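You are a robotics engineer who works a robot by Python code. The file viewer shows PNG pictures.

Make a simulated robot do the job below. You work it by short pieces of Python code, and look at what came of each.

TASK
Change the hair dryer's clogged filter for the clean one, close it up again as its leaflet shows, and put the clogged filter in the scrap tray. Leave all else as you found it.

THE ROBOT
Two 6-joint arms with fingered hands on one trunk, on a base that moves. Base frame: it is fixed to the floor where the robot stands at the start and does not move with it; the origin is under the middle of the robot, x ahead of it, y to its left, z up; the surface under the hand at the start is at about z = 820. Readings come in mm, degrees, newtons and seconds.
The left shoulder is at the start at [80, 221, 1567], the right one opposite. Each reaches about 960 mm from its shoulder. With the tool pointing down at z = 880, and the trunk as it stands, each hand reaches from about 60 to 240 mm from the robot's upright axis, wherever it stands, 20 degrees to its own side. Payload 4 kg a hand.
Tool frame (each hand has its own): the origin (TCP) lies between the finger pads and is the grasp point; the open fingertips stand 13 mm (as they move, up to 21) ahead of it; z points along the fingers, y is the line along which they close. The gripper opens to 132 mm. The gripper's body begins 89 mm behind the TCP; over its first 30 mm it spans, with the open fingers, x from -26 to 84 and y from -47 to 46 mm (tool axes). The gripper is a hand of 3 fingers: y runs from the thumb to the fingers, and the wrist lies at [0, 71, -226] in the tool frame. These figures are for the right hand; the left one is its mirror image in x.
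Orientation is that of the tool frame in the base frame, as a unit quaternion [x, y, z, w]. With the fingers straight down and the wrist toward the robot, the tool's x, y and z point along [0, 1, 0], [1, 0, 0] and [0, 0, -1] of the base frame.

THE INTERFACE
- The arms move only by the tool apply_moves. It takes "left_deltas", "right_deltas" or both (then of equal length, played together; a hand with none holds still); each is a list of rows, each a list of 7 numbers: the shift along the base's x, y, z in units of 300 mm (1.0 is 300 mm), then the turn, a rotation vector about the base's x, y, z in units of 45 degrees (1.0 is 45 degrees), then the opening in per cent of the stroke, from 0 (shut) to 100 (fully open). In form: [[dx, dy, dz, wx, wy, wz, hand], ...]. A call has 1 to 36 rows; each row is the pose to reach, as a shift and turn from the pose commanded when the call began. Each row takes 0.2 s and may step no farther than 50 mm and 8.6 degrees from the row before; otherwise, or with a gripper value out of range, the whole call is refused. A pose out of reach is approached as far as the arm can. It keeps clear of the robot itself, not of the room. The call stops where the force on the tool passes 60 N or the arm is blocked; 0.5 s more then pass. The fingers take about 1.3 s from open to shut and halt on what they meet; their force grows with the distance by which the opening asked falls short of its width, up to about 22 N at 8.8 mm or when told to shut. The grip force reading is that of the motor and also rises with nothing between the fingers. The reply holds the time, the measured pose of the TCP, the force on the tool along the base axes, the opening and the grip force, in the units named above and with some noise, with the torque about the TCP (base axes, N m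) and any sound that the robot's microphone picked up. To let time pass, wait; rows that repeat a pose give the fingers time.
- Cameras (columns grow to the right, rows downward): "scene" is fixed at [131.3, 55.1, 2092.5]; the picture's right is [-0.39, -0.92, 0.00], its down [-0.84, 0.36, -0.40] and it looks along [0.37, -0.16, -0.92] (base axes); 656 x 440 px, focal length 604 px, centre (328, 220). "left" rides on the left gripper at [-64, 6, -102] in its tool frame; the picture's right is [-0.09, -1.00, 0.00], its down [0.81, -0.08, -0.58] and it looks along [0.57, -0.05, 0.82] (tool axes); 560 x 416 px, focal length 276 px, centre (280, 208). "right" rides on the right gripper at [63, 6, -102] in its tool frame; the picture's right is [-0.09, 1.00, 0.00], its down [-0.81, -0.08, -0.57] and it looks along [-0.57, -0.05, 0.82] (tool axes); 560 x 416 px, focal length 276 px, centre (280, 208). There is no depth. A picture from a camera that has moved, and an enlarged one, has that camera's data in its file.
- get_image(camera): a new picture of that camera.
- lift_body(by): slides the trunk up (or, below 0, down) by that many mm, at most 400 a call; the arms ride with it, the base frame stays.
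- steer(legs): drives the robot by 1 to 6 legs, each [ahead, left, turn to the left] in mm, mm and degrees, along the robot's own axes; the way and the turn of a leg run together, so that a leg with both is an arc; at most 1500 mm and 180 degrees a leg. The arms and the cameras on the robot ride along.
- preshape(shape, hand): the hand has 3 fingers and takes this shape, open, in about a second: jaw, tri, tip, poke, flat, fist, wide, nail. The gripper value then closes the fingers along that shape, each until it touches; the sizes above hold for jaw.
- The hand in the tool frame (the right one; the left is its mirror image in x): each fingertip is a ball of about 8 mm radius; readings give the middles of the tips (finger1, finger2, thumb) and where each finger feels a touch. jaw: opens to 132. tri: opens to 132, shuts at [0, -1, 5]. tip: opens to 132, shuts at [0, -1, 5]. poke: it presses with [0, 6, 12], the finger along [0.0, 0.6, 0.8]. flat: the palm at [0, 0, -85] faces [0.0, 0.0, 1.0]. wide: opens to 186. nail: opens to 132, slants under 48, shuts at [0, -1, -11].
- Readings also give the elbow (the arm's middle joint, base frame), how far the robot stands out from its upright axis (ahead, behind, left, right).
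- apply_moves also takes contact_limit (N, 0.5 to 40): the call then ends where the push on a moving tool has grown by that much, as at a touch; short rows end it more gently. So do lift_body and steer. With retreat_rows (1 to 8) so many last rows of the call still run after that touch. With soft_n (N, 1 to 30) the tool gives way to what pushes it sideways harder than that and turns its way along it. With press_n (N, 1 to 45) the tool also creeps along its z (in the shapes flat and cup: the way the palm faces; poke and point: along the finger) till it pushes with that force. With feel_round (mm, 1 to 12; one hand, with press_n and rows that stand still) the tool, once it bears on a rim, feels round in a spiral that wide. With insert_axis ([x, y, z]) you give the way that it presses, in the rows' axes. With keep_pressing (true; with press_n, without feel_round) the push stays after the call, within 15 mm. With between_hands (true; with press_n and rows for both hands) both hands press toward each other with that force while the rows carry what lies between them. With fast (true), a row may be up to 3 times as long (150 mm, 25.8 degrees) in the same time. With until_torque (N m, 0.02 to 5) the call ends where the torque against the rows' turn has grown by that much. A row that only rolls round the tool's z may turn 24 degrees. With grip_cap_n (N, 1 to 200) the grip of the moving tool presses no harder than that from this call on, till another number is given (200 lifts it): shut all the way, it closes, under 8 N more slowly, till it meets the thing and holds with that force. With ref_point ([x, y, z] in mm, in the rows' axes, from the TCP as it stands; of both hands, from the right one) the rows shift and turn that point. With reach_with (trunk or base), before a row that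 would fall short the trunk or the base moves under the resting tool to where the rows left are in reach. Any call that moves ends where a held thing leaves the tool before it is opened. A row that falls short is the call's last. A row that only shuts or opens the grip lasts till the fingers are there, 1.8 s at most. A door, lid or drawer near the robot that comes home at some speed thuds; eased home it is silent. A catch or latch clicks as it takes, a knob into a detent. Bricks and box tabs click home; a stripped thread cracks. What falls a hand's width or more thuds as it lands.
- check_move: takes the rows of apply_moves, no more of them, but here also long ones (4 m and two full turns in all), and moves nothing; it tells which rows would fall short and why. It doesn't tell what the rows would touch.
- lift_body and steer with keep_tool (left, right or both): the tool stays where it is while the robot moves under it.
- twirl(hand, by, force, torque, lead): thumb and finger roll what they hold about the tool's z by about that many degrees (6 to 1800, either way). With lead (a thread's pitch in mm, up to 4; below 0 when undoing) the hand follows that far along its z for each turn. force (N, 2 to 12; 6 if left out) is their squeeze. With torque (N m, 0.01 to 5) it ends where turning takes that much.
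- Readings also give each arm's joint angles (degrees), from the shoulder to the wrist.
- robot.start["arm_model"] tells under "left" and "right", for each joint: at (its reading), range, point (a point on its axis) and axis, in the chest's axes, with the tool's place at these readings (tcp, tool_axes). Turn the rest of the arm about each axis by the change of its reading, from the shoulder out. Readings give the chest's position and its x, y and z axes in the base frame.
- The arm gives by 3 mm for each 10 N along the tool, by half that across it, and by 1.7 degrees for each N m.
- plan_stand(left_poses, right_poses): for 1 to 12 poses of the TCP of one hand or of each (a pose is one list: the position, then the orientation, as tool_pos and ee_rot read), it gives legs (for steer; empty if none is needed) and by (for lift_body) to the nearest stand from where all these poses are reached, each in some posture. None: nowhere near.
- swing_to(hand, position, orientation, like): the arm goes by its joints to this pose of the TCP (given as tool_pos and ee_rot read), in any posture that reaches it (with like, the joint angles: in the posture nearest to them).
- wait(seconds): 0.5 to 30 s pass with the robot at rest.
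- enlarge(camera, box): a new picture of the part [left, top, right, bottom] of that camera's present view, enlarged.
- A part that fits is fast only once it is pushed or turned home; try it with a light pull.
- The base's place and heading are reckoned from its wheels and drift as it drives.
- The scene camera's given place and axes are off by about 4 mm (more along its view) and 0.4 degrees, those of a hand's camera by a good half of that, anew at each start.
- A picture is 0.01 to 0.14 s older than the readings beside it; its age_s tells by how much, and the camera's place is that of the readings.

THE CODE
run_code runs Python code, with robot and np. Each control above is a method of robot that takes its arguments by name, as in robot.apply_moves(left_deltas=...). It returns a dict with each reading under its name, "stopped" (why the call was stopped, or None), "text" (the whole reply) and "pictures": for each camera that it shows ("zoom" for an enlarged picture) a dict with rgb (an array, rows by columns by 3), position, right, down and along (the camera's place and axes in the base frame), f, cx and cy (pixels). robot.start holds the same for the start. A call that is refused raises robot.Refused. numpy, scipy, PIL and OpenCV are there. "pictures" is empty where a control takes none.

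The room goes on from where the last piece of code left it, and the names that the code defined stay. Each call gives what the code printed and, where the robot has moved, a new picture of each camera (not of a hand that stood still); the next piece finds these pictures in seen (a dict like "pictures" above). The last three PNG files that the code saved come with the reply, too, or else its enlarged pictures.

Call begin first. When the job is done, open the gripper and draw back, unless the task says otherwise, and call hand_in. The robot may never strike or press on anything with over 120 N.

Request:
begin()

```text
The code runs in /workdir/runs/start0.
time_s: 0.0
left_tool_pos: [605.7, 221.0, 985.9]
left_ee_rot: [0.685, 0.685, 0.174, 0.175]
left_wrist_force: [1.0, 0.0, 0.3]
left_torque: [-0.04, -0.02, 0.0]
left_finger_gap: 131.9
left_finger_force: 0.1
left_shape: jaw
left_fingertips: [[-12.1, 73.8, 4.9], [12.0, 74.3, 5.3], [0.3, -74.7, 4.4]]
left_joint angles: [0.0, 14.7, 0.0, 82.7, 0.0, -108.7, 0.0]
left_elbow: [212.7, 220.8, 1213.4]
right_tool_pos: [623.7, -316.7, 986.0]
right_ee_rot: [0.708, 0.707, -0.001, -0.001]
right_wrist_force: [-0.5, -0.1, -1.6]
right_torque: [0.04, 0.0, 0.02]
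right_finger_gap: 131.7
right_finger_force: 0.1
right_shape: jaw
right_fingertips: [[12.3, 73.9, 5.1], [-11.6, 74.0, 5.6], [-0.7, -74.8, 5.0]]
right_joint angles: [8.9, 45.4, 0.0, 31.1, -6.3, -115.9, -9.6]
right_elbow: [368.8, -266.6, 1331.8]
trunk travel left (down, up): [-819.0, 21.0]
robot x, y, heading: [-0.3, 2.0, 0.0]
stands out: [753.0, 290.0, 292.0, 361.0]
chest position: [4.7, -0.2, 1568.0]
chest axes: [[1.0, 0.0, -0.0032], [0.0, 1.0, 0.0003], [0.0032, -0.0003, 1.0]]
at 0 s; pictures: scene, right, left
```

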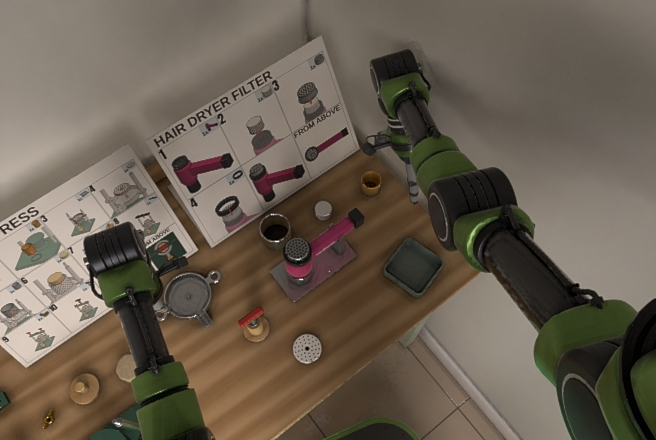

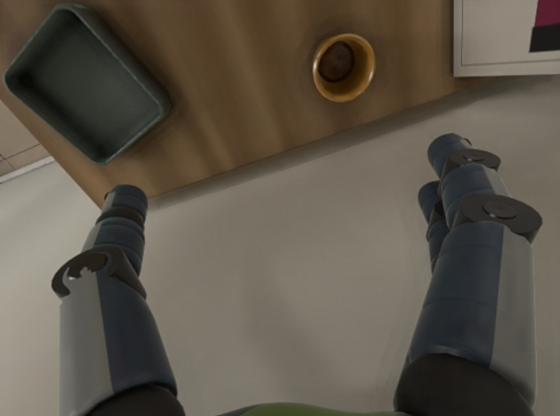

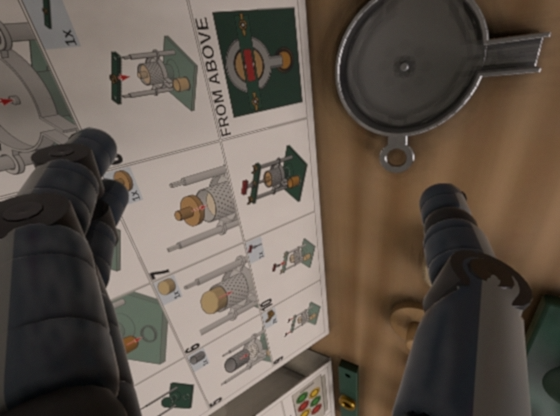

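```python
from PIL import Image
import os
def save(p,name,scale=1):
    im=Image.fromarray(np.asarray(p['rgb']).astype(np.uint8))
    if scale!=1: im=im.resize((int(im.width*scale),int(im.height*scale)),Image.LANCZOS)
    im.save(name)
r=robot.enlarge(camera='scene',box=[140,30,370,250]); save(r['pictures']['zoom'],'a.png'); print(r['pictures']['zoom']['rgb'].shape)
r=robot.enlarge(camera='scene',box=[240,160,400,320]); save(r['pictures']['zoom'],'b.png')
print(r['text'])
print(robot.start.keys())
print(robot.start['arm_model'])
```

```text
(440, 656, 3)
2.75 times; it has an f, cx and cy of its own
dict_keys(['stopped', 'text', 'time_s', 'left_tool_pos', 'left_ee_rot', 'left_wrist_force', 'left_torque', 'left_finger_gap', 'left_finger_force', 'left_shape', 'left_fingertips', 'left_joint angles', 'left_elbow', 'right_tool_pos', 'right_ee_rot', 'right_wrist_force', 'right_torque', 'right_finger_gap', 'right_finger_force', 'right_shape', 'right_fingertips', 'right_joint angles', 'right_elbow', 'trunk travel left (down, up)', 'robot x, y, heading', 'stands out', 'chest position', 'chest axes', 'pictures', 'arm_model'])
{'left': {'at': [0.0, 14.73, 0.0, 82.73, 0.0, -108.68, 0.0], 'range': [[-107.0, 107.0], [-66.0, 124.0], [0.0, 0.0], [2.0, 147.0], [-164.0, 164.0], [-115.0, 115.0], [-172.0, 172.0]], 'point': [[74.6, 221.3, 103.9], [75.0, 221.3, 0.3], [103.9, 221.2, -108.4], [208.2, 221.2, -352.3], [321.7, 221.2, -375.3], [552.2, 221.2, -344.4], [538.8, 221.2, -413.1]], 'axis': [[-0.0032, 0.0003, 1.0], [0.0, -1.0, 0.0003], [0.0, 0.0, 0.0], [0.0, -1.0, 0.0003], [-0.9911, 0.0, -0.133], [0.0, -1.0, 0.0002], [0.1914, 0.0002, 0.9815]], 'slides': [False, False, False, False, False, False, False], 'tcp': [599.6, 221.1, -576.0], 'tool_axes': [[0.0, 1.0, -0.0002], [0.8749, 0.0001, 0.4842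], [0.4842, -0.0002, -0.8749]]}, 'right': {'at': [8.87, 45.38, 0.0, 31.08, -6.3, -115.88, -9.59], 'range': [[-107.0, 107.0], [-66.0, 124.0], [0.0, 0.0], [2.0, 147.0], [-164.0, 164.0], [-115.0, 115.0], [-172.0, 172.0]], 'point': [[74.6, -220.4, 104.1], [75.0, -220.4, 0.4], [154.3, -232.8, -78.3], [365.8, -265.7, -235.0], [462.3, -280.8, -297.2], [685.9, -315.6, -350.9], [641.2, -315.7, -404.7]], 'axis': [[0.0032, -0.0003, -1.0], [-0.1542, -0.988, -0.0002], [0.0, 0.0, 0.0], [-0.1542, -0.988, -0.0002], [0.9613, -0.15, -0.2309], [-0.1282, -0.986, 0.1066], [-0.6389, -0.0001, -0.7693]], 'slides': [False, False, False, False, False, False, False], 'tcp': [616.3, -315.7, -576.9], 'tool_axes': [[0.0, 1.0, -0.0001], [1.0, 0.0, 0.0051], [0.0051, -0.0001, -1.0]]}}
at 0 s; pictures: a.png, b.png
```

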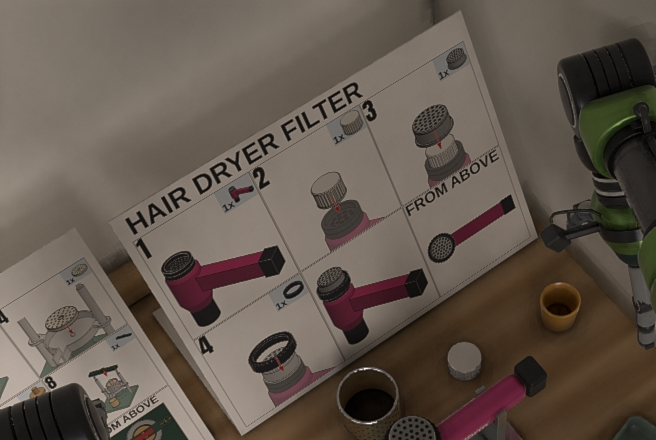

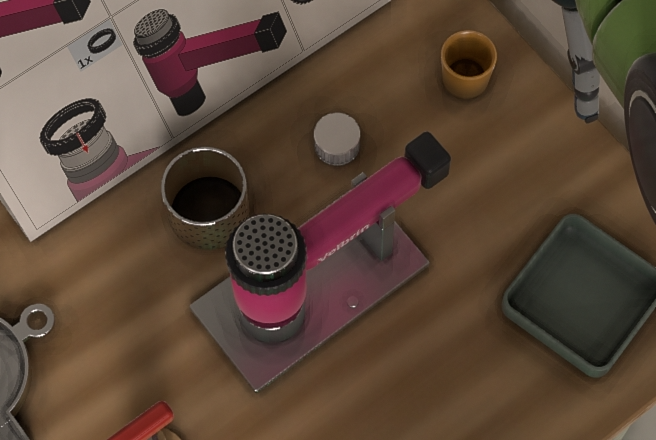

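```python
r=robot.enlarge(camera='scene',box=[225,80,305,170]); save(r['pictures']['zoom'],'a.png',1.5)
r=robot.enlarge(camera='scene',box=[270,40,360,150]); save(r['pictures']['zoom'],'b.png',1.5)
r=robot.enlarge(camera='scene',box=[185,150,315,245]); save(r['pictures']['zoom'],'c.png',1.5)
```

```text
at 0 s; pictures: a.png, b.png, c.png
```

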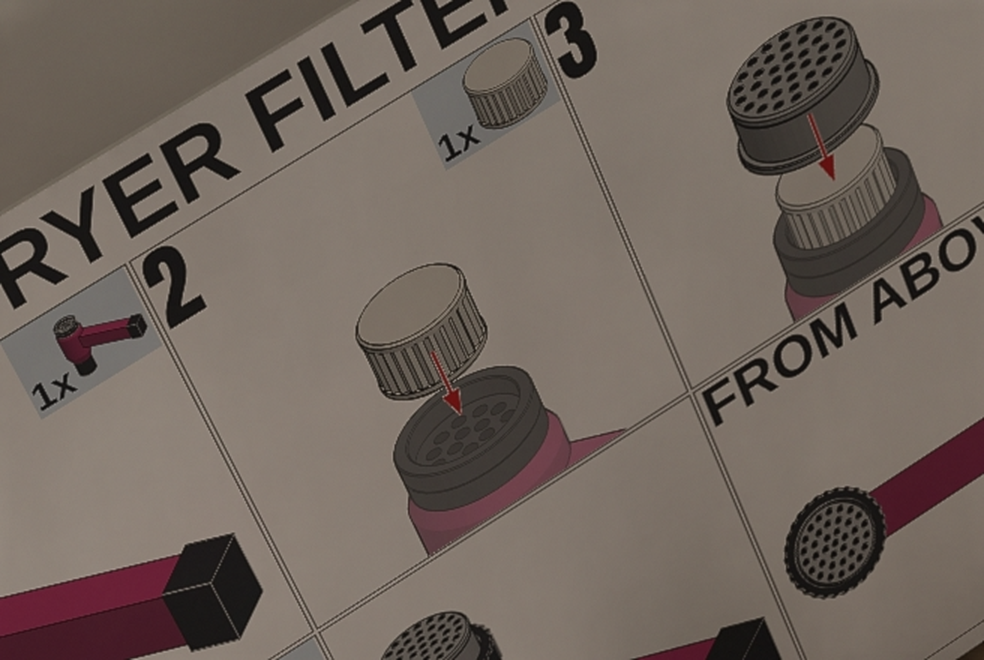

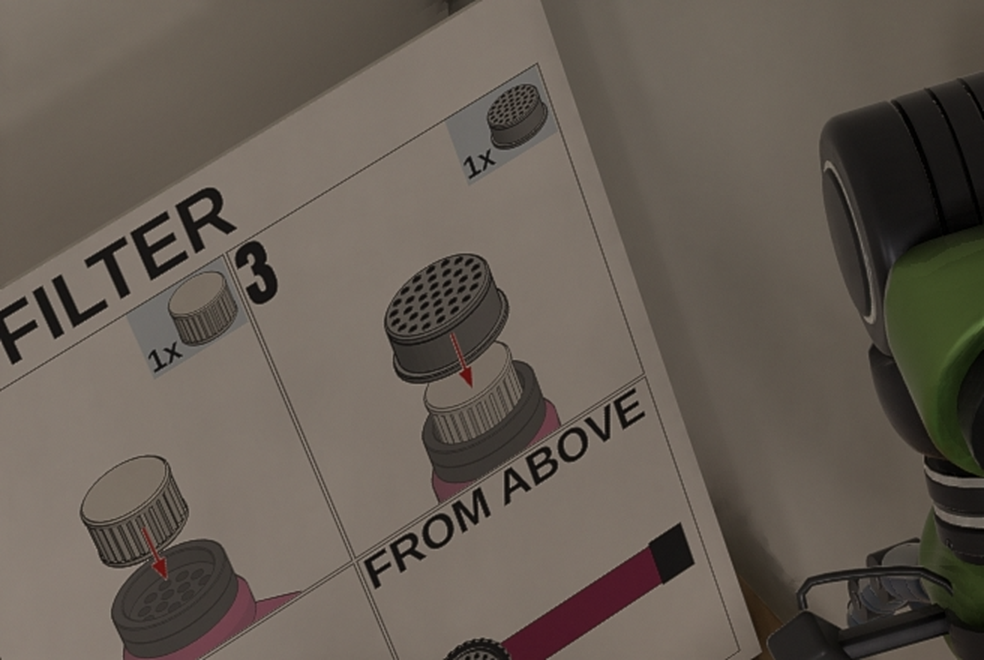

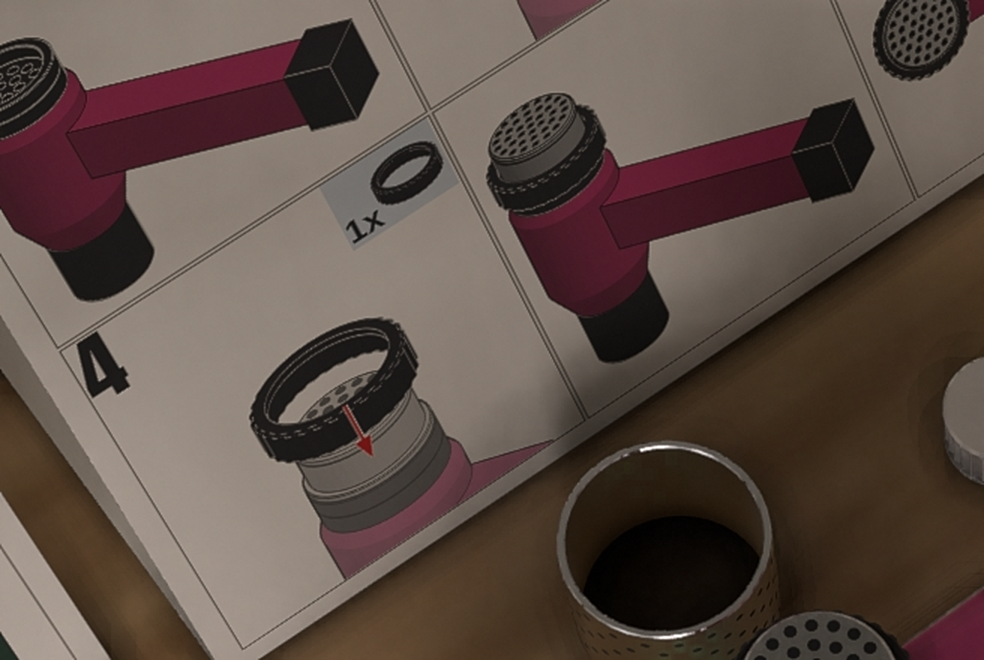

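```python
r=robot.enlarge(camera='scene',box=[255,210,345,290]); save(r['pictures']['zoom'],'a.png',1.5)
r=robot.enlarge(camera='scene',box=[295,165,395,245]); save(r['pictures']['zoom'],'b.png',1.5)
r=robot.enlarge(camera='scene',box=[150,110,260,210]); save(r['pictures']['zoom'],'c.png',1.5)
```

```text
at 0 s; pictures: a.png, b.png, c.png
```

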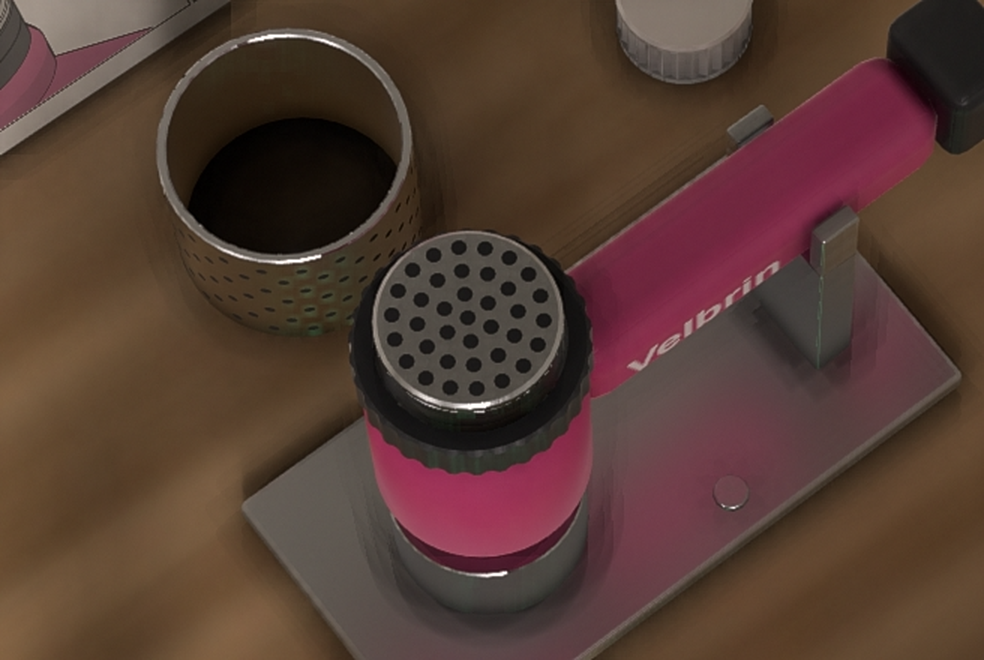

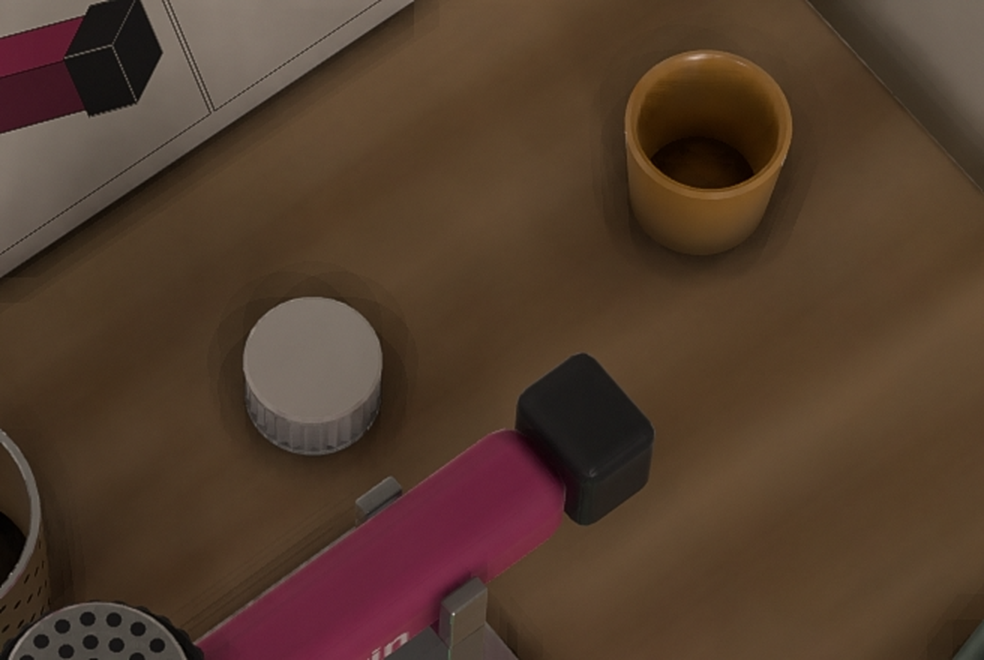

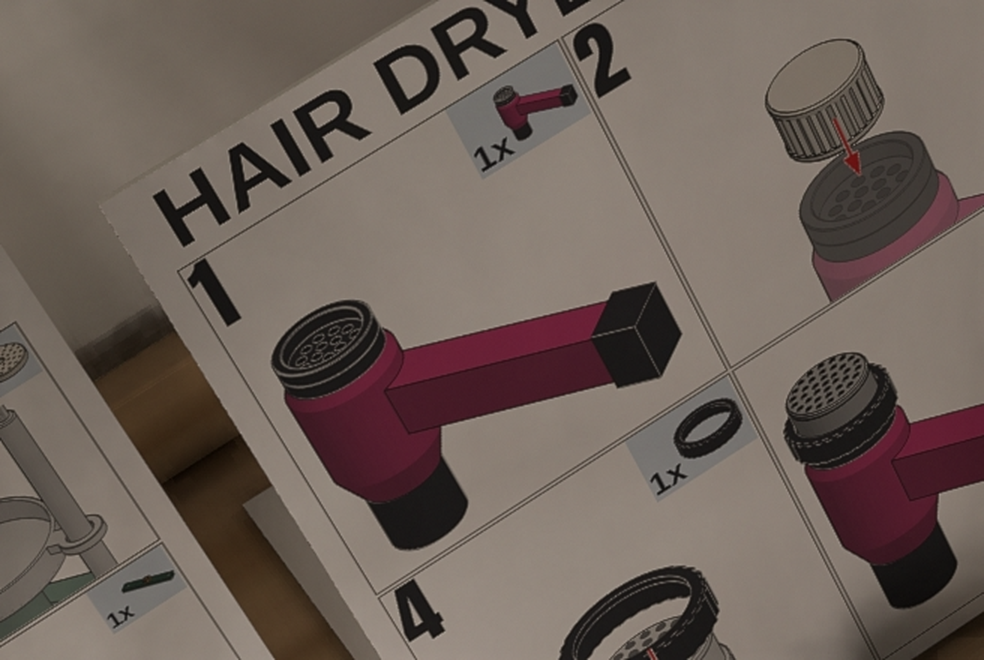

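```python
from scipy.spatial.transform import Rotation as R
import cv2
np.set_printoptions(precision=1,suppress=True,linewidth=150)
def ray(p,u,v):
    d=np.array(p['right'])*(u-p['cx'])/p['f']+np.array(p['down'])*(v-p['cy'])/p['f']+np.array(p['along'])
    return np.array(p['position'],float),d/np.linalg.norm(d)
def onz(p,u,v,z):
    o,d=ray(p,u,v); return o+d*(z-o[2])/d[2]
def proj(p,X):
    d=np.array(X,float)-np.array(p['position']); z=d@np.array(p['along'])
    return np.array([p['cx']+p['f']*(d@np.array(p['right']))/z,p['cy']+p['f']*(d@np.array(p['down']))/z])
def tri(obs):
    A=np.zeros((3,3));b=np.zeros(3)
    for p,u,v in obs:
        o,d=ray(p,u,v);M=np.eye(3)-np.outer(d,d);A+=M;b+=M@o
    X=np.linalg.solve(A,b)
    return X,[np.round(proj(p,X)-np.array([u,v]),1) for p,u,v in obs]
S=robot.start['pictures']['scene']
print({k:v for k,v in S.items() if k!='rgb'})
for n,(u,v,z) in dict(cap=(297.5,249,960),filt=(323,208,840),tray=(413,268,830),cup=(371,180,860),can=(275,227,890),plateA=(270,271,825),plateB=(294,302,825),plateC=(357,256,825),handle=(356,215,920),disc=(307,348,825),tabEdge1=(307,410,820),tabEdge2=(470,275,820),leafL=(213,246,820),leafR=(360,150,820),leafTL=(147,140,1000),leafTR=(323,37,1000),red=(251,318,880)).items():
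    print(n,onz(S,u,v,z))
Rr=robot.start['pictures']['right']
print(tri([(S,371.3,179.5),(Rr,344,68)]))
print(tri([(S,360,150),(Rr,454,77)]))
print([onz(Rr,u,v,820) for u,v in [(105,210),(454,77),(0,100),(300,142)]])
print([onz(Rr,u,v,845) for u,v in [(5,80),(68,5),(172,105),(100,165)]])
```

```text
{'position': array([ 131.3,   55.1, 2092.5]), 'right': array([-0.4, -0.9,  0. ]), 'down': array([-0.8,  0.4, -0.4]), 'along': array([ 0.4, -0.2, -0.9]), 'f': 604.4, 'cx': 328.0, 'cy': 220.0, 'age_s': 0.032}
cap [551.  -58.3 960. ]
filt [ 665.2 -161.2  840. ]
tray [ 457.6 -288.3  830. ]
cup [ 678.4 -286.4  860. ]
can [643.2 -39.7 890. ]
plateA [576.8   3.4 825. ]
plateB [490.6 -19.  825. ]
plateC [ 533.3 -187.5  825. ]
handle [ 588.5 -205.4  920. ]
disc [387.8  -7.  825. ]
tabEdge1 [273.2  40.4 820. ]
tabEdge2 [ 395.9 -399.5  820. ]
leafL [684.6 100.1 820. ]
leafR [ 780.6 -307.3  820. ]
leafTL [ 886.2  143.8 1000. ]
leafTR [ 990.5 -300.6 1000. ]
red [478.4  77.6 880. ]
(array([ 671.8, -285.1,  875.2]), [array([0.8, 0. ]), array([ 1.3, -2.9])])
(array([ 811.7, -324.7,  760.8]), [array([ 0.1, -0.3]), array([-0.7, -0.5])])
[array([ 404.4, -423. ,  820. ]), array([ 779.3, -312.1,  820. ]), array([ 364.5, -293.2,  820. ]), array([ 640. , -359.8,  820. ])]
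[array([ 403.8, -275.1,  845. ]), array([ 480.7, -233.2,  845. ]), array([ 532.3, -306.8,  845. ]), array([ 445.1, -355.1,  845. ])]
at 0 s; pictures: none, as the robot has not moved
```

```python
from scipy.optimize import least_squares
AM=robot.start['arm_model']
def fk(side,q,full=False):
    m=AM[side]; Rm=np.eye(3); t=np.zeros(3); pts=[]
    for i in range(7):
        ax=np.array(m['axis'][i]); p=np.array(m['point'][i])
        pts.append(Rm@p+t)
        if np.linalg.norm(ax)<0.1: continue
        Ri=R.from_rotvec(ax/np.linalg.norm(ax)*np.radians(q[i]-m['at'][i])).as_matrix()
        t=t+Rm@(p-Ri@p); Rm=Rm@Ri
    pos=Rm@np.array(m['tcp'])+t; T=Rm@np.array(m['tool_axes']).T
    return (pos,T,pts) if full else (pos,T)
IDX=[0,1,3,4,5,6]
def ik(side,pos,T,chest,q0):
    m=AM[side]; lo=np.array([m['range'][i][0] for i in IDX]);hi=np.array([m['range'][i][1] for i in IDX])
    def f(x):
        q=np.zeros(7);q[IDX]=x;p,Tt=fk(side,q)
        return np.r_[p+chest-pos,R.from_matrix(Tt@T.T).as_rotvec()*300]
    x0=np.clip(np.array(q0)[IDX],lo+.1,hi-.1)
    s=least_squares(f,x0,bounds=(lo,hi)); q=np.zeros(7);q[IDX]=s.x
    return q,np.linalg.norm(s.fun)
T0=np.array([[0,1,0],[1,0,0],[0,0,-1.]]).T
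def Tyaw(a): return R.from_euler('z',a,degrees=True).as_matrix()@T0
print(fk('right',AM['right']['at'],True))
for dz in [0,-100,-200,-300]:
    chest=np.array([4.7,0,1568+dz])
    print('dz',dz)
    for name,pos in dict(ring=(551,-58,945),hi=(551,-58,1040),filt=(665,-161,835),tray=(465,-292,850)).items():
        out=[]
        for sgn in (1,-1):
            q=np.array(AM['right']['at']);last=None
            for a in range(0,181,10):
                q2,e=ik('right',np.array(pos),Tyaw(sgn*a),chest,q)
                if e<2: out.append(sgn*a)
                q=q2
        q,e=ik('right',np.array(pos),Tyaw(0),chest,AM['right']['at'])
        print(name,sorted(set(out)),q,round(e,1))
```

```text
(array([ 616.3, -315.7, -576.9]), array([[ 0.,  1.,  0.],
       [ 1.,  0., -0.],
       [-0.,  0., -1.]]), [array([  74.6, -220.4,  104.1]), array([  75. , -220.4,    0.4]), array([ 154.3, -232.8,  -78.3]), array([ 365.8, -265.7, -235. ]), array([ 462.3, -280.8, -297.2]), array([ 685.9, -315.6, -350.9]), array([ 641.2, -315.7, -404.7])])
dz 0
ring [-150, -140, -130, -120, -110, -100, -90, -80, -70, -60, -50, -40, -30, -20, -10, 50, 60, 70, 80, 90, 100, 110, 120, 130, 140, 150, 160, 170, 180] [ -16.8   34.7    0.    41.7   11.9 -115.    18.1] 5.3
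hi [-150, -140, -130, -120, -110, -100, -90, -80, -70, -60] [ -16.7   55.3    0.    14.    11.7 -115.    17.3] 62.4
filt [] [ -5.2  45.2   0.   12.1   3.4 -87.7   4.2] 90.4
tray [-180, -170, -160, -150, -140, -130, -120, -110, -100, -90, -80, -70, -60, -50, -40, -30, -20, -10, 0, 10, 20, 30, 40, 50, 60, 70, 80, 90, 100, 110, 120, 130, 140, 150, 160] [   8.9   17.6    0.    53.2   -6.1 -110.5   -9. ] 0.0
dz -100
ring [] [ -16.7   56.5    0.    12.3   11.6 -115.    17.2] 64.2
hi [] [ -17.1   67.8    0.     2.    12.  -115.    18.7] 97.4
filt [] [ -5.2  51.8   0.   12.1   3.4 -99.1   4.7] 43.0
tray [-180, -170, -160, -150, -140, -130, -120, -110, -100, -90, -80, -70, 50, 60, 70, 80, 90, 100, 110, 120, 130, 140, 150, 160] [   9.6   12.8    0.    69.2   -7.1 -115.   -11.5] 67.7
dz -200
ring [] [ -17.2   68.1    0.     2.    12.  -115.    18.9] 99.7
hi [] [ -18.1   74.2    0.     2.    13.2 -115.    22.8] 148.8
filt [-30, -20, 30, 40] [  -5.2   59.     0.    12.1    3.6 -110.5    5.2] 4.8
tray [] [   8.9   57.2    0.     2.    -6.1 -115.    -8.7] 135.2
dz -300
ring [] [ -18.1   74.5    0.     2.    13.2 -115.    23. ] 151.5
hi [] [ -19.1   81.7    0.     2.    15.  -115.    27.9] 199.1
filt [] [  -5.2   71.1    0.     2.     3.7 -115.     5.5] 22.2
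tray [] [   9.6   62.6    0.     2.    -6.7 -115.   -11. ] 186.8
at 0 s; pictures: none, as the robot has not moved
```

```python
def best_ik(side,pos,T,chest,a):
    best=None
    for q0 in ([0,20,0,70,0,-80,a],[0,20,0,70,0,-80,-a],[0,20,0,70,40,-80,a],[0,20,0,70,-40,-80,-a]):
        q,e=ik(side,np.array(pos,float),T,chest,q0)
        if best is None or e<best[1]-0.5: best=(q,e)
    return best
for dz in [0,-100,-200]:
    chest=np.array([4.7,0,1568+dz])
    print('dz',dz)
    for a in (-135,-90,-60,60,90,135):
        s=f'{a}: '
        for name,pos in dict(ring=(551,-58,945),hi=(551,-58,1040),filt=(665,-161,835),tray=(465,-292,850)).items():
            q,e=best_ik('right',pos,Tyaw(a),chest,a)
            s+=f"{name} {np.round(q[IDX]).astype(int).tolist()} e{e:.0f} | "
        print(s)
```

```text
dz 0
-135: ring [-15, 8, 82, 23, -57, 143] e0 | hi [-15, 9, 97, 20, -72, 150] e0 | filt [-1, 40, 12, -125, 33, -86] e15 | tray [20, -1, 77, 41, -64, 101] e0 | 
-90: ring [-11, 16, 72, -140, 82, -83] e0 | hi [-11, 16, 88, 39, -94, 108] e0 | filt [1, 42, 12, -134, 60, -117] e46 | tray [20, 8, 66, -143, 91, -115] e0 | 
-60: ring [-11, 22, 63, 38, -98, 73] e0 | hi [-11, 22, 80, 41, -111, 83] e0 | filt [0, 44, 12, 35, -74, 45] e68 | tray [18, 14, 59, 26, -103, 41] e0 | 
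60: ring [-24, 30, 50, -24, -113, -39] e0 | hi [-23, 36, 50, -26, -115, -45] e62 | filt [-11, 44, 12, -29, -78, -37] e75 | tray [1, 10, 64, -34, -95, -58] e0 | 
90: ring [-26, 24, 60, 144, 102, 114] e0 | hi [-26, 23, 78, 141, 115, 104] e1 | filt [-12, 43, 12, 138, 66, 124] e55 | tray [0, 4, 72, 139, 79, 99] e0 | 
135: ring [-27, 14, 74, 141, 78, 77] e0 | hi [-27, 14, 90, -38, -90, -113] e0 | filt [-11, 41, 12, 126, 40, 96] e22 | tray [4, -4, 81, -34, -50, -123] e0 | 
dz -100
-135: ring [-15, 9, 98, 20, -72, 150] e0 | hi [-15, 14, 109, 19, -87, 155] e0 | filt [-1, 27, 54, 33, -55, 123] e0 | tray [20, -4, 97, 37, -77, 112] e0 | 
-90: ring [-11, 16, 89, 39, -95, 108] e0 | hi [-11, 20, 100, 41, -106, 118] e0 | filt [1, 41, 29, 42, -76, 76] e0 | tray [20, 4, 88, -141, 105, -104] e0 | 
-60: ring [-11, 22, 81, 41, -111, 84] e0 | hi [-12, 23, 91, 44, -115, 94] e35 | filt [0, 50, 12, 34, -84, 50] e18 | tray [17, 8, 81, 29, -115, 51] e21 | 
60: ring [-23, 37, 49, -26, -115, -45] e66 | hi [-24, 69, 2, -24, -115, -38] e101 | filt [-11, 51, 12, -29, -89, -42] e25 | tray [1, 6, 86, -37, -110, -69] e0 | 
90: ring [-26, 23, 78, 140, 115, 103] e4 | hi [-25, 24, 88, 137, 115, 93] e58 | filt [-13, 50, 12, 140, 76, 118] e3 | tray [0, 0, 93, -40, -92, -92] e0 | 
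135: ring [-27, 15, 91, -38, -91, -114] e0 | hi [-27, 19, 101, -39, -102, -123] e0 | filt [-12, 29, 50, -38, -61, -110] e0 | tray [4, -7, 101, -28, -64, -133] e0 | 
dz -200
-135: ring [-15, 14, 109, 19, -87, 155] e0 | hi [-15, 22, 115, 19, -101, 160] e0 | filt [-1, 25, 74, 28, -70, 133] e0 | tray [20, -2, 113, 36, -91, 122] e0 | 
-90: ring [-11, 20, 100, 41, -106, 118] e0 | hi [-11, 27, 106, 45, -115, 128] e7 | filt [1, 34, 59, -140, 93, -89] e0 | tray [20, 5, 104, 42, -115, 87] e12 | 
-60: ring [-12, 23, 92, 45, -115, 95] e38 | hi [-13, 27, 99, 50, -115, 105] e85 | filt [0, 42, 44, 35, -106, 64] e0 | tray [14, 3, 98, 33, -115, 61] e85 | 
60: ring [-24, 69, 2, -24, -115, -38] e102 | hi [-20, 25, 90, -39, -115, -68] e191 | filt [-11, 46, 38, -31, -110, -53] e0 | tray [3, 4, 102, -40, -115, -80] e35 | 
90: ring [-25, 24, 89, 137, 115, 92] e61 | hi [-25, 26, 97, -49, -115, -98] e108 | filt [-13, 37, 54, 141, 99, 99] e0 | tray [0, 2, 108, -42, -105, -103] e0 | 
135: ring [-27, 19, 102, -39, -103, -123] e0 | hi [-27, 27, 108, -42, -114, -133] e0 | filt [-12, 27, 71, -34, -76, -122] e0 | tray [4, -6, 116, -26, -79, -141] e0 |
at 0 s; pictures: none, as the robot has not moved
```

```python
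print('wall foot',[onz(S,u,v,0) for u,v in [(425,338),(470,388),(512,436)]])
print('corner',[onz(S,308,30,z) for z in (900,1000,1100)],[onz(S,306,2,z) for z in (1000,1100,1200)])
last=dict(robot.start)
CMD={}
def sync(side,r=None):
    r=r or last
    CMD[side]=[np.array(r[side+'_tool_pos'],float),R.from_quat(r[side+'_ee_rot']).as_matrix()]
sync('left');sync('right')
CMD['right'][1]=T0.copy()
GRIP={'left':100,'right':100}
def yaw_of(T): return np.degrees(np.arctan2(T[1,1],T[0,1]))
def show(r,side='right'):
    T=R.from_quat(r[side+'_ee_rot']).as_matrix()
    print(f"t={r['time_s']} stop={r['stopped']} pos={np.array(r[side+'_tool_pos'])} yaw={yaw_of(T):.1f} z_ax={np.round(T[:,2],3).tolist()} F={r[side+'_wrist_force']} M={r[side+'_torque']} gap={r[side+'_finger_gap']} gf={r[side+'_finger_force']} q={np.round(r[side+'_joint angles']).tolist()}")
    for k in r:
        if k not in robot.start and k not in ('pictures',): print('   ',k,r[k])
def mkrows(side,wps,step=30,astep=7):
    p0,Ta=CMD[side]; rows=[]; p,T=p0,Ta; g=GRIP[side]
    for wp in wps:
        p1=p if wp[0] is None else np.array(wp[0],float); T1=T if wp[1] is None else wp[1]
        if len(wp)>2 and wp[2] is not None: g=wp[2]
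        rv=R.from_matrix(T1@T.T).as_rotvec()
        n=max(1,int(np.ceil(np.linalg.norm(p1-p)/step-1e-6)),int(np.ceil(np.degrees(np.linalg.norm(rv))/astep-1e-6)))
        for i in range(1,n+1):
            pi=p+(p1-p)*i/n; Ti=R.from_rotvec(rv*i/n).as_matrix()@T
            rows.append([*((pi-p0)/300),*(np.degrees(R.from_matrix(Ti@Ta.T).as_rotvec())/45),g])
        p,T=p1,T1
    return [[float(x) for x in r] for r in rows],p,T,g
def chk(side,wps,**k):
    rows,_,_,_=mkrows(side,wps,**k)
    r=robot.check_move(**{side+'_deltas':rows}); print(len(rows),r['text']); return r
def go(side,wps,step=30,astep=7,quiet=False,**kw):
    global last
    rows,p,T,g=mkrows(side,wps,step,astep)
    assert len(rows)<=36,len(rows)
    r=robot.apply_moves(**{side+'_deltas':rows},**kw); last=r
    GRIP[side]=g
    if r['stopped'] or 'press_n' in kw or 'soft_n' in kw: sync(side,r)
    else:
        CMD[side]=[p,T]
        err=np.linalg.norm(p-np.array(r[side+'_tool_pos']))
        if err>4: print('!! off by',err); print(r['text'])
    if not quiet: show(r,side)
    return r
def tilt(T,ax,deg): return R.from_rotvec(np.array(ax,float)/np.linalg.norm(ax)*np.radians(deg)).as_matrix()@T
chk('right',[((590,-290,1040),tilt(T0,(0,1,0),-20)),((520,-190,1060),tilt(Tyaw(-30),(0,1,0),-20)),((520,-120,1060),Tyaw(-100)),((520,-100,1050),Tyaw(-130))])
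print(last['text'])
```

```text
wall foot [array([ 425.2, -438.1,    0. ]), array([ 214.1, -500.8,    0. ]), array([  25.4, -553.7,    0. ])]
corner [array([1104.1, -307.4,  900. ]), array([1022.5, -277. , 1000. ]), array([ 940.9, -246.6, 1100. ])] [array([1100.9, -304.3, 1000. ]), array([1012.2, -271.4, 1100. ]), array([ 923.4, -238.5, 1200. ])]
24 right hand would fall short: row 1, 2, 3, 4, 5, 6, 7, 8, 9, 10, 11, 12, 13, 14, 15, 16, 17, 18, 19, 20, 21, 22, 23, 24 (row 1: joint 5 at its end (1 is at the shoulder); short by 23.0 mm and 7.0 degrees; another posture of the arm reaches the last pose; with reach_with the robot looks for a place from which the rows are in reach)
right fingertips at the last pose, as now bent (base frame): [[478.0, -163.0, 1046.0], [460.0, -148.0, 1046.0], [565.0, -42.0, 1047.0]]
time_s: 0.0
left_tool_pos: [605.7, 221.0, 985.9]
left_ee_rot: [0.685, 0.685, 0.174, 0.175]
left_wrist_force: [1.0, 0.0, 0.3]
left_torque: [-0.04, -0.02, 0.0]
left_finger_gap: 131.9
left_finger_force: 0.1
left_shape: jaw
left_fingertips: [[-12.1, 73.8, 4.9], [12.0, 74.3, 5.3], [0.3, -74.7, 4.4]]
left_joint angles: [0.0, 14.7, 0.0, 82.7, 0.0, -108.7, 0.0]
left_elbow: [212.7, 220.8, 1213.4]
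right_tool_pos: [623.7, -316.7, 986.0]
right_ee_rot: [0.708, 0.707, -0.001, -0.001]
right_wrist_force: [-0.5, -0.1, -1.6]
right_torque: [0.04, 0.0, 0.02]
right_finger_gap: 131.7
right_finger_force: 0.1
right_shape: jaw
right_fingertips: [[12.3, 73.9, 5.1], [-11.6, 74.0, 5.6], [-0.7, -74.8, 5.0]]
right_joint angles: [8.9, 45.4, 0.0, 31.1, -6.3, -115.9, -9.6]
right_elbow: [368.8, -266.6, 1331.8]
trunk travel left (down, up): [-819.0, 21.0]
robot x, y, heading: [-0.3, 2.0, 0.0]
stands out: [753.0, 290.0, 292.0, 361.0]
chest position: [4.7, -0.2, 1568.0]
chest axes: [[1.0, 0.0, -0.0032], [0.0, 1.0, 0.0003], [0.0032, -0.0003, 1.0]]
at 0 s; pictures: scene
```

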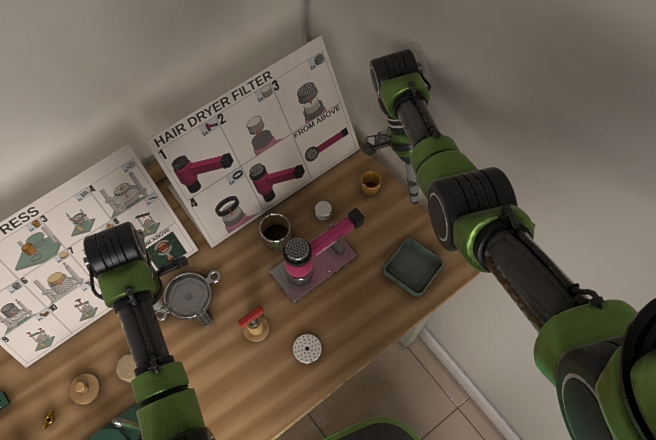

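```python
def simpath(side,wps,chest=None,every=1,q0=None,**k):
    rows,_,_,_=mkrows(side,wps,**k); p0,Ta=CMD[side]
    q=np.array(last[side+'_joint angles'] if q0 is None else q0); chest=np.array(last['chest position']) if chest is None else chest
    for i,r in enumerate(rows):
        p=p0+np.array(r[:3])*300; T=R.from_rotvec(np.radians(np.array(r[3:6])*45)).as_matrix()@Ta
        q,e=ik(side,p,T,chest,q); pts=fk(side,q,True)[2]
        if i%every==0 or i==len(rows)-1 or e>2: print(i,p,np.round(q[IDX]).astype(int),round(e,1),'wrist',pts[5]+chest,'elbow',pts[3]+chest)
W=[((620,-280,1000),tilt(T0,(0,1,0),-20)),((580,-220,1040),tilt(T0,(0,1,0),-35)),((540,-160,1060),tilt(Tyaw(-60),(0,1,0),-20)),((520,-120,1060),Tyaw(-100)),((520,-100,1050),Tyaw(-130))]
simpath('right',W,every=2)
chk('right',W);
```

```text
0 [ 622.5 -304.5  990.7] [   8   39   43   -5 -115   -9] 9.3 wrist [ 673.5 -305.7 1216.3] elbow [ 343.7 -258.4 1302.1]
1 [ 621.2 -292.2  995.3] [   7   31   58   -4 -115   -8] 10.6 wrist [ 641.4 -293.  1223.3] elbow [ 302.8 -249.3 1266.1]
2 [ 620. -280. 1000.] [   6   24   71   -2 -115   -7] 0.8 wrist [ 609.3 -280.  1235.6] elbow [ 267.4 -241.6 1242.3]
4 [ 593.3 -240.  1026.7] [   2   13   91    0 -114   -3] 0.0 wrist [ 541.8 -239.9 1257.5] elbow [ 201.1 -225.7 1211.6]
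6 [ 575.6 -213.3 1042.2] [   0    8   99    4 -114    8] 0.0 wrist [ 509.8 -218.3 1269.3] elbow [ 172.2 -220.2 1203. ]
8 [ 566.7 -200.  1046.7] [  -1    8  100   13 -115   23] 2.8 wrist [ 509.5 -216.7 1273.6] elbow [ 172.7 -219.8 1203.2]
9 [ 562.2 -193.3 1048.9] [  -1    8  100   17 -115   30] 3.6 wrist [ 508.7 -216.5 1275.7] elbow [ 172.4 -219.8 1203.1]
10 [ 557.8 -186.7 1051.1] [   0    8  101   21 -115   38] 2.1 wrist [ 508.1 -217.2 1278.9] elbow [ 172.5 -219.9 1203.1]
12 [ 548.9 -173.3 1055.6] [   0    8  102   29 -113   53] 0.0 wrist [ 504.1 -219.3 1283.2] elbow [ 169.7 -220.4 1202.4]
14 [ 540. -160. 1060.] [   0    7  103   36 -109   66] 0.0 wrist [ 496.  -221.2 1284.2] elbow [ 162.2 -220.8 1200.7]
16 [ 534.3 -148.6 1060. ] [  -1    7  103   38 -106   81] 0.0 wrist [ 499.8 -209.9 1285.8] elbow [ 166.3 -218.5 1201.6]
18 [ 528.6 -137.1 1060. ] [  -3    8  102   39 -102   94] 0.0 wrist [ 503.4 -200.4 1286.5] elbow [ 170.1 -216.4 1202.6]
20 [ 522.9 -125.7 1060. ] [ -4   8 102  39 -99 107] 0.0 wrist [ 506.5 -192.8 1286.2] elbow [ 173.2 -214.6 1203.4]
22 [ 520. -116. 1058.] [ -5   8 102  37 -93 119] 0.0 wrist [ 500.5 -183.9 1283.7] elbow [ 167.5 -213.1 1202. ]
24 [ 520. -108. 1054.] [ -7   6 104  32 -85 129] 0.0 wrist [ 486.7 -170.4 1279.7] elbow [ 154.8 -211.5 1199.2]
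26 [ 520. -100. 1050.] [-10   4 105  25 -78 141] 0.0 wrist [ 474.5 -154.1 1275.7] elbow [ 144.2 -210.  1197.2]
27 right hand would fall short: row 1, 2, 3, 4, 5, 6, 7, 8, 9, 10, 11, 12, 13, 14, 15, 16, 17, 18, 19, 20, 21, 22, 23, 24, 25, 26, 27 (row 1: joint 5 at its end (1 is at the shoulder); short by 13.0 mm and 6.0 degrees; another posture of the arm reaches the last pose; with reach_with the robot looks for a place from which the rows are in reach)
right fingertips at the last pose, as now bent (base frame): [[478.0, -163.0, 1046.0], [460.0, -148.0, 1046.0], [565.0, -42.0, 1047.0]]
at 0 s; pictures: scene
```

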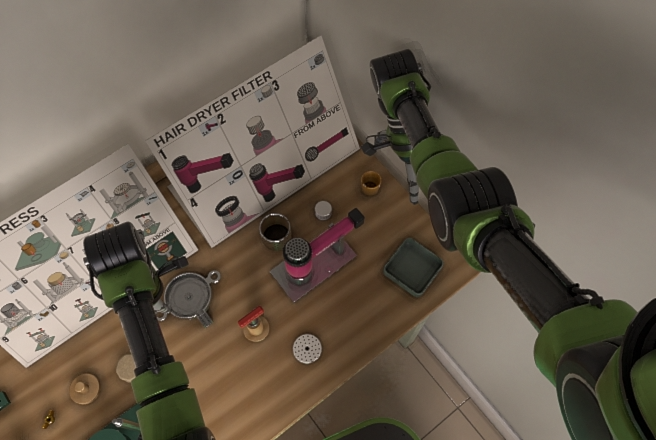

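```python
def jpath(side,qs,n):
    chest=np.array(last['chest position']); q0=np.array(last[side+'_joint angles'],float)
    pf,Tf=fk(side,q0); off=CMD[side][0]-(pf+chest); Roff=CMD[side][1]@Tf.T
    wps=[]
    for q1,nn in zip(qs,n):
        q1=np.array(q1,float)
        for i in range(1,nn+1):
            q=q0+(q1-q0)*i/nn; p,T=fk(side,q); wps.append((p+chest+off,Roff@T))
        q0=q1
    return wps
W=jpath('right',[[1,38,0,52,-3,-106,-5],[-1,22,0,83,15,-100,30],[-8,8,0,100,31,-86,128]],[6,7,17])
for w in W[::2]: print(w[0],np.round(w[1][:,2],2).tolist(),round(yaw_of(w[1])))
print(W[-1][0])
chk('right',W,step=49,astep=8.5);
```

```text
[ 640.6 -305.2  988.3] [0.07, -0.01, -1.0] 1
[ 672.4 -279.9  997. ] [0.21, -0.01, -0.98] 2
[ 700.7 -251.7 1011.1] [0.34, -0.01, -0.94] 4
[ 716.1 -230.9 1024.5] [0.45, -0.01, -0.89] 0
[ 716.7 -219.4 1036.2] [0.53, -0.04, -0.84] -12
[ 710.4 -207.6 1051.3] [0.59, -0.06, -0.8] -24
[ 697.7 -195.2 1069. ] [0.64, -0.08, -0.77] -37
[ 685.3 -194.1 1064.7] [0.6, -0.15, -0.79] -48
[ 670.  -191.1 1059.8] [0.54, -0.2, -0.82] -59
[ 652.2 -185.7 1054.6] [0.47, -0.24, -0.85] -69
[ 632.3 -177.6 1049.4] [0.39, -0.25, -0.89] -78
[ 610.9 -166.5 1044.7] [0.3, -0.24, -0.92] -86
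[ 588.3 -152.4 1041. ] [0.21, -0.21, -0.96] -95
[ 565.2 -135.5 1038.8] [0.11, -0.15, -0.98] -103
[ 541.9 -115.9 1038.7] [0.01, -0.08, -1.0] -112
[ 530.4 -105.2 1039.6]
30 every row is in reach
right fingertips at the last pose, as now bent (base frame): [[506.0, -176.0, 1039.0], [484.0, -166.0, 1039.0], [560.0, -37.0, 1034.0]]
at 0 s; pictures: scene
```

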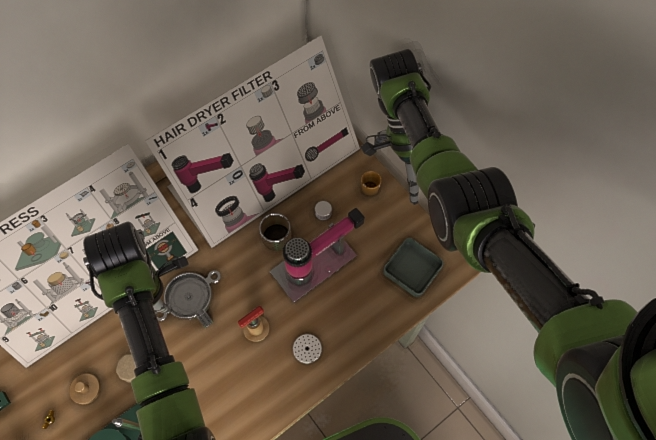

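```python
r=go('right',W,step=49,astep=8.5)
print(r['text'])
```

```text
t=6.7 stop=None pos=[ 529.1 -105.  1040.9] yaw=-115.5 z_ax=[-0.037, -0.035, -0.999] F=[-0.3, -0.9, -0.3] M=[0.0, 0.01, -0.03] gap=131.7 gf=0.0 q=[-8.0, 8.0, 0.0, 100.0, 31.0, -86.0, 128.0]
    right joints allow a turn about the tool's z of [40.0, -50.0]
time_s: 6.7
left_tool_pos: [605.9, 221.5, 986.1]
left_ee_rot: [0.685, 0.685, 0.174, 0.174]
left_wrist_force: [-0.2, -0.9, -0.5]
left_torque: [-0.01, -0.02, 0.04]
left_finger_gap: 131.9
left_finger_force: 0.0
left_shape: jaw
left_fingertips: [[-12.1, 73.8, 4.9], [12.0, 74.3, 5.3], [0.3, -74.7, 4.4]]
left_joint angles: [0.0, 15.0, 0.0, 82.4, 0.0, -108.7, 0.0]
left_elbow: [211.0, 222.5, 1215.4]
right_tool_pos: [529.1, -105.0, 1040.9]
right_ee_rot: [0.975, -0.221, -0.014, 0.021]
right_wrist_force: [-0.3, -0.9, -0.3]
right_torque: [0.0, 0.01, -0.03]
right_finger_gap: 131.7
right_finger_force: 0.0
right_shape: jaw
right_fingertips: [[12.3, 73.9, 5.1], [-11.6, 74.0, 5.6], [-0.7, -74.8, 5.0]]
right_joint angles: [-8.1, 8.1, 0.0, 99.9, 31.0, -86.3, 128.1]
right_elbow: [168.8, -207.9, 1203.0]
right joints allow a turn about the tool's z of: [40.0, -50.0]
trunk travel left (down, up): [-819.0, 21.0]
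robot x, y, heading: [-0.3, 2.0, 0.0]
stands out: [685.0, 290.0, 293.0, 302.0]
chest position: [3.8, -0.1, 1566.7]
chest axes: [[1.0, 0.0, -0.0024], [0.0, 1.0, -0.0001], [0.0024, 0.0001, 1.0]]
at 7 s; pictures: scene, right
```

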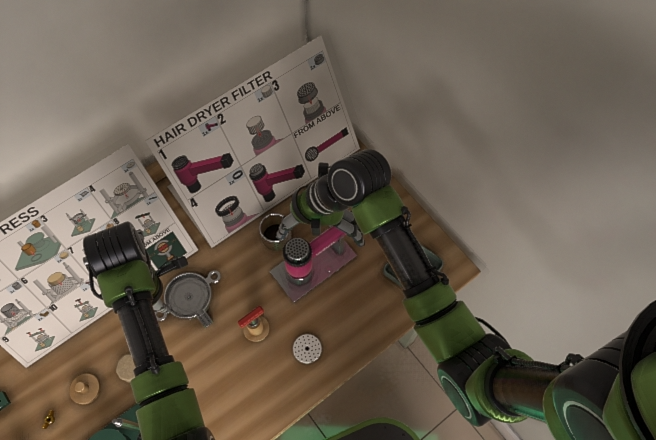

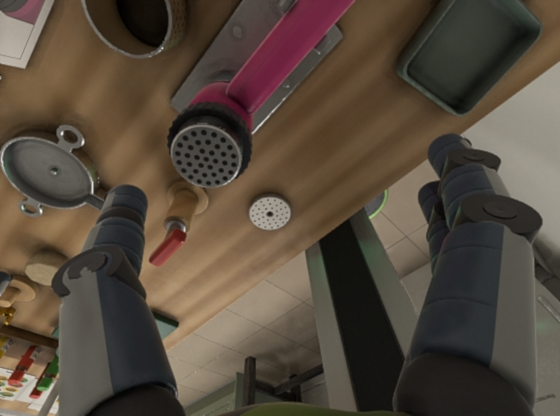

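```python
V={}
def zoom(cam,X,half=60,name=None,scale=1):
    p=robot.get_image(camera=cam)['pictures'][cam]
    u,v=proj(p,X); H,Wd=p['rgb'].shape[:2]; hx=half*Wd/H
    l=int(np.clip(u-hx,0,Wd-2*hx)); t=int(np.clip(v-half,0,H-2*half))
    z=robot.enlarge(camera=cam,box=[l,t,int(l+2*hx),int(t+2*half)])['pictures']['zoom']
    if name: save(z,name,scale)
    return z
capX=np.array([551,-58,960.])
V['a']=zoom('right',capX,70,'a.png',1.5)
go('right',[((600,-100,1020),Tyaw(-120))]); robot.wait(seconds=0.5)
V['b']=zoom('right',capX,70,'b.png',1.5)
go('right',[((600,-150,1010),Tyaw(-140))]); robot.wait(seconds=0.5)
V['c']=zoom('right',capX,70,'c.png',1.5)
```

```text
t=8.7 stop=None pos=[ 598.2  -98.4 1021.1] yaw=-119.8 z_ax=[-0.002, -0.001, -1.0] F=[0.7, 0.4, 0.0] M=[0.01, -0.01, 0.03] gap=131.7 gf=0.0 q=[-7.0, 16.0, 0.0, 86.0, 32.0, -77.0, 127.0]
    right joints allow a turn about the tool's z of [40.0, -70.0]
t=10.3 stop=None pos=[ 597.3 -148.1 1011.6] yaw=-140.0 z_ax=[0.0, -0.0, -1.0] F=[0.8, -1.0, 0.0] M=[-0.02, -0.03, 0.03] gap=131.7 gf=0.0 q=[-3.0, 12.0, 0.0, 89.0, 24.0, -69.0, 141.0]
    right joints allow a turn about the tool's z of [20.0, -80.0]
at 11 s; pictures: scene, right, a.png, b.png, c.png
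```

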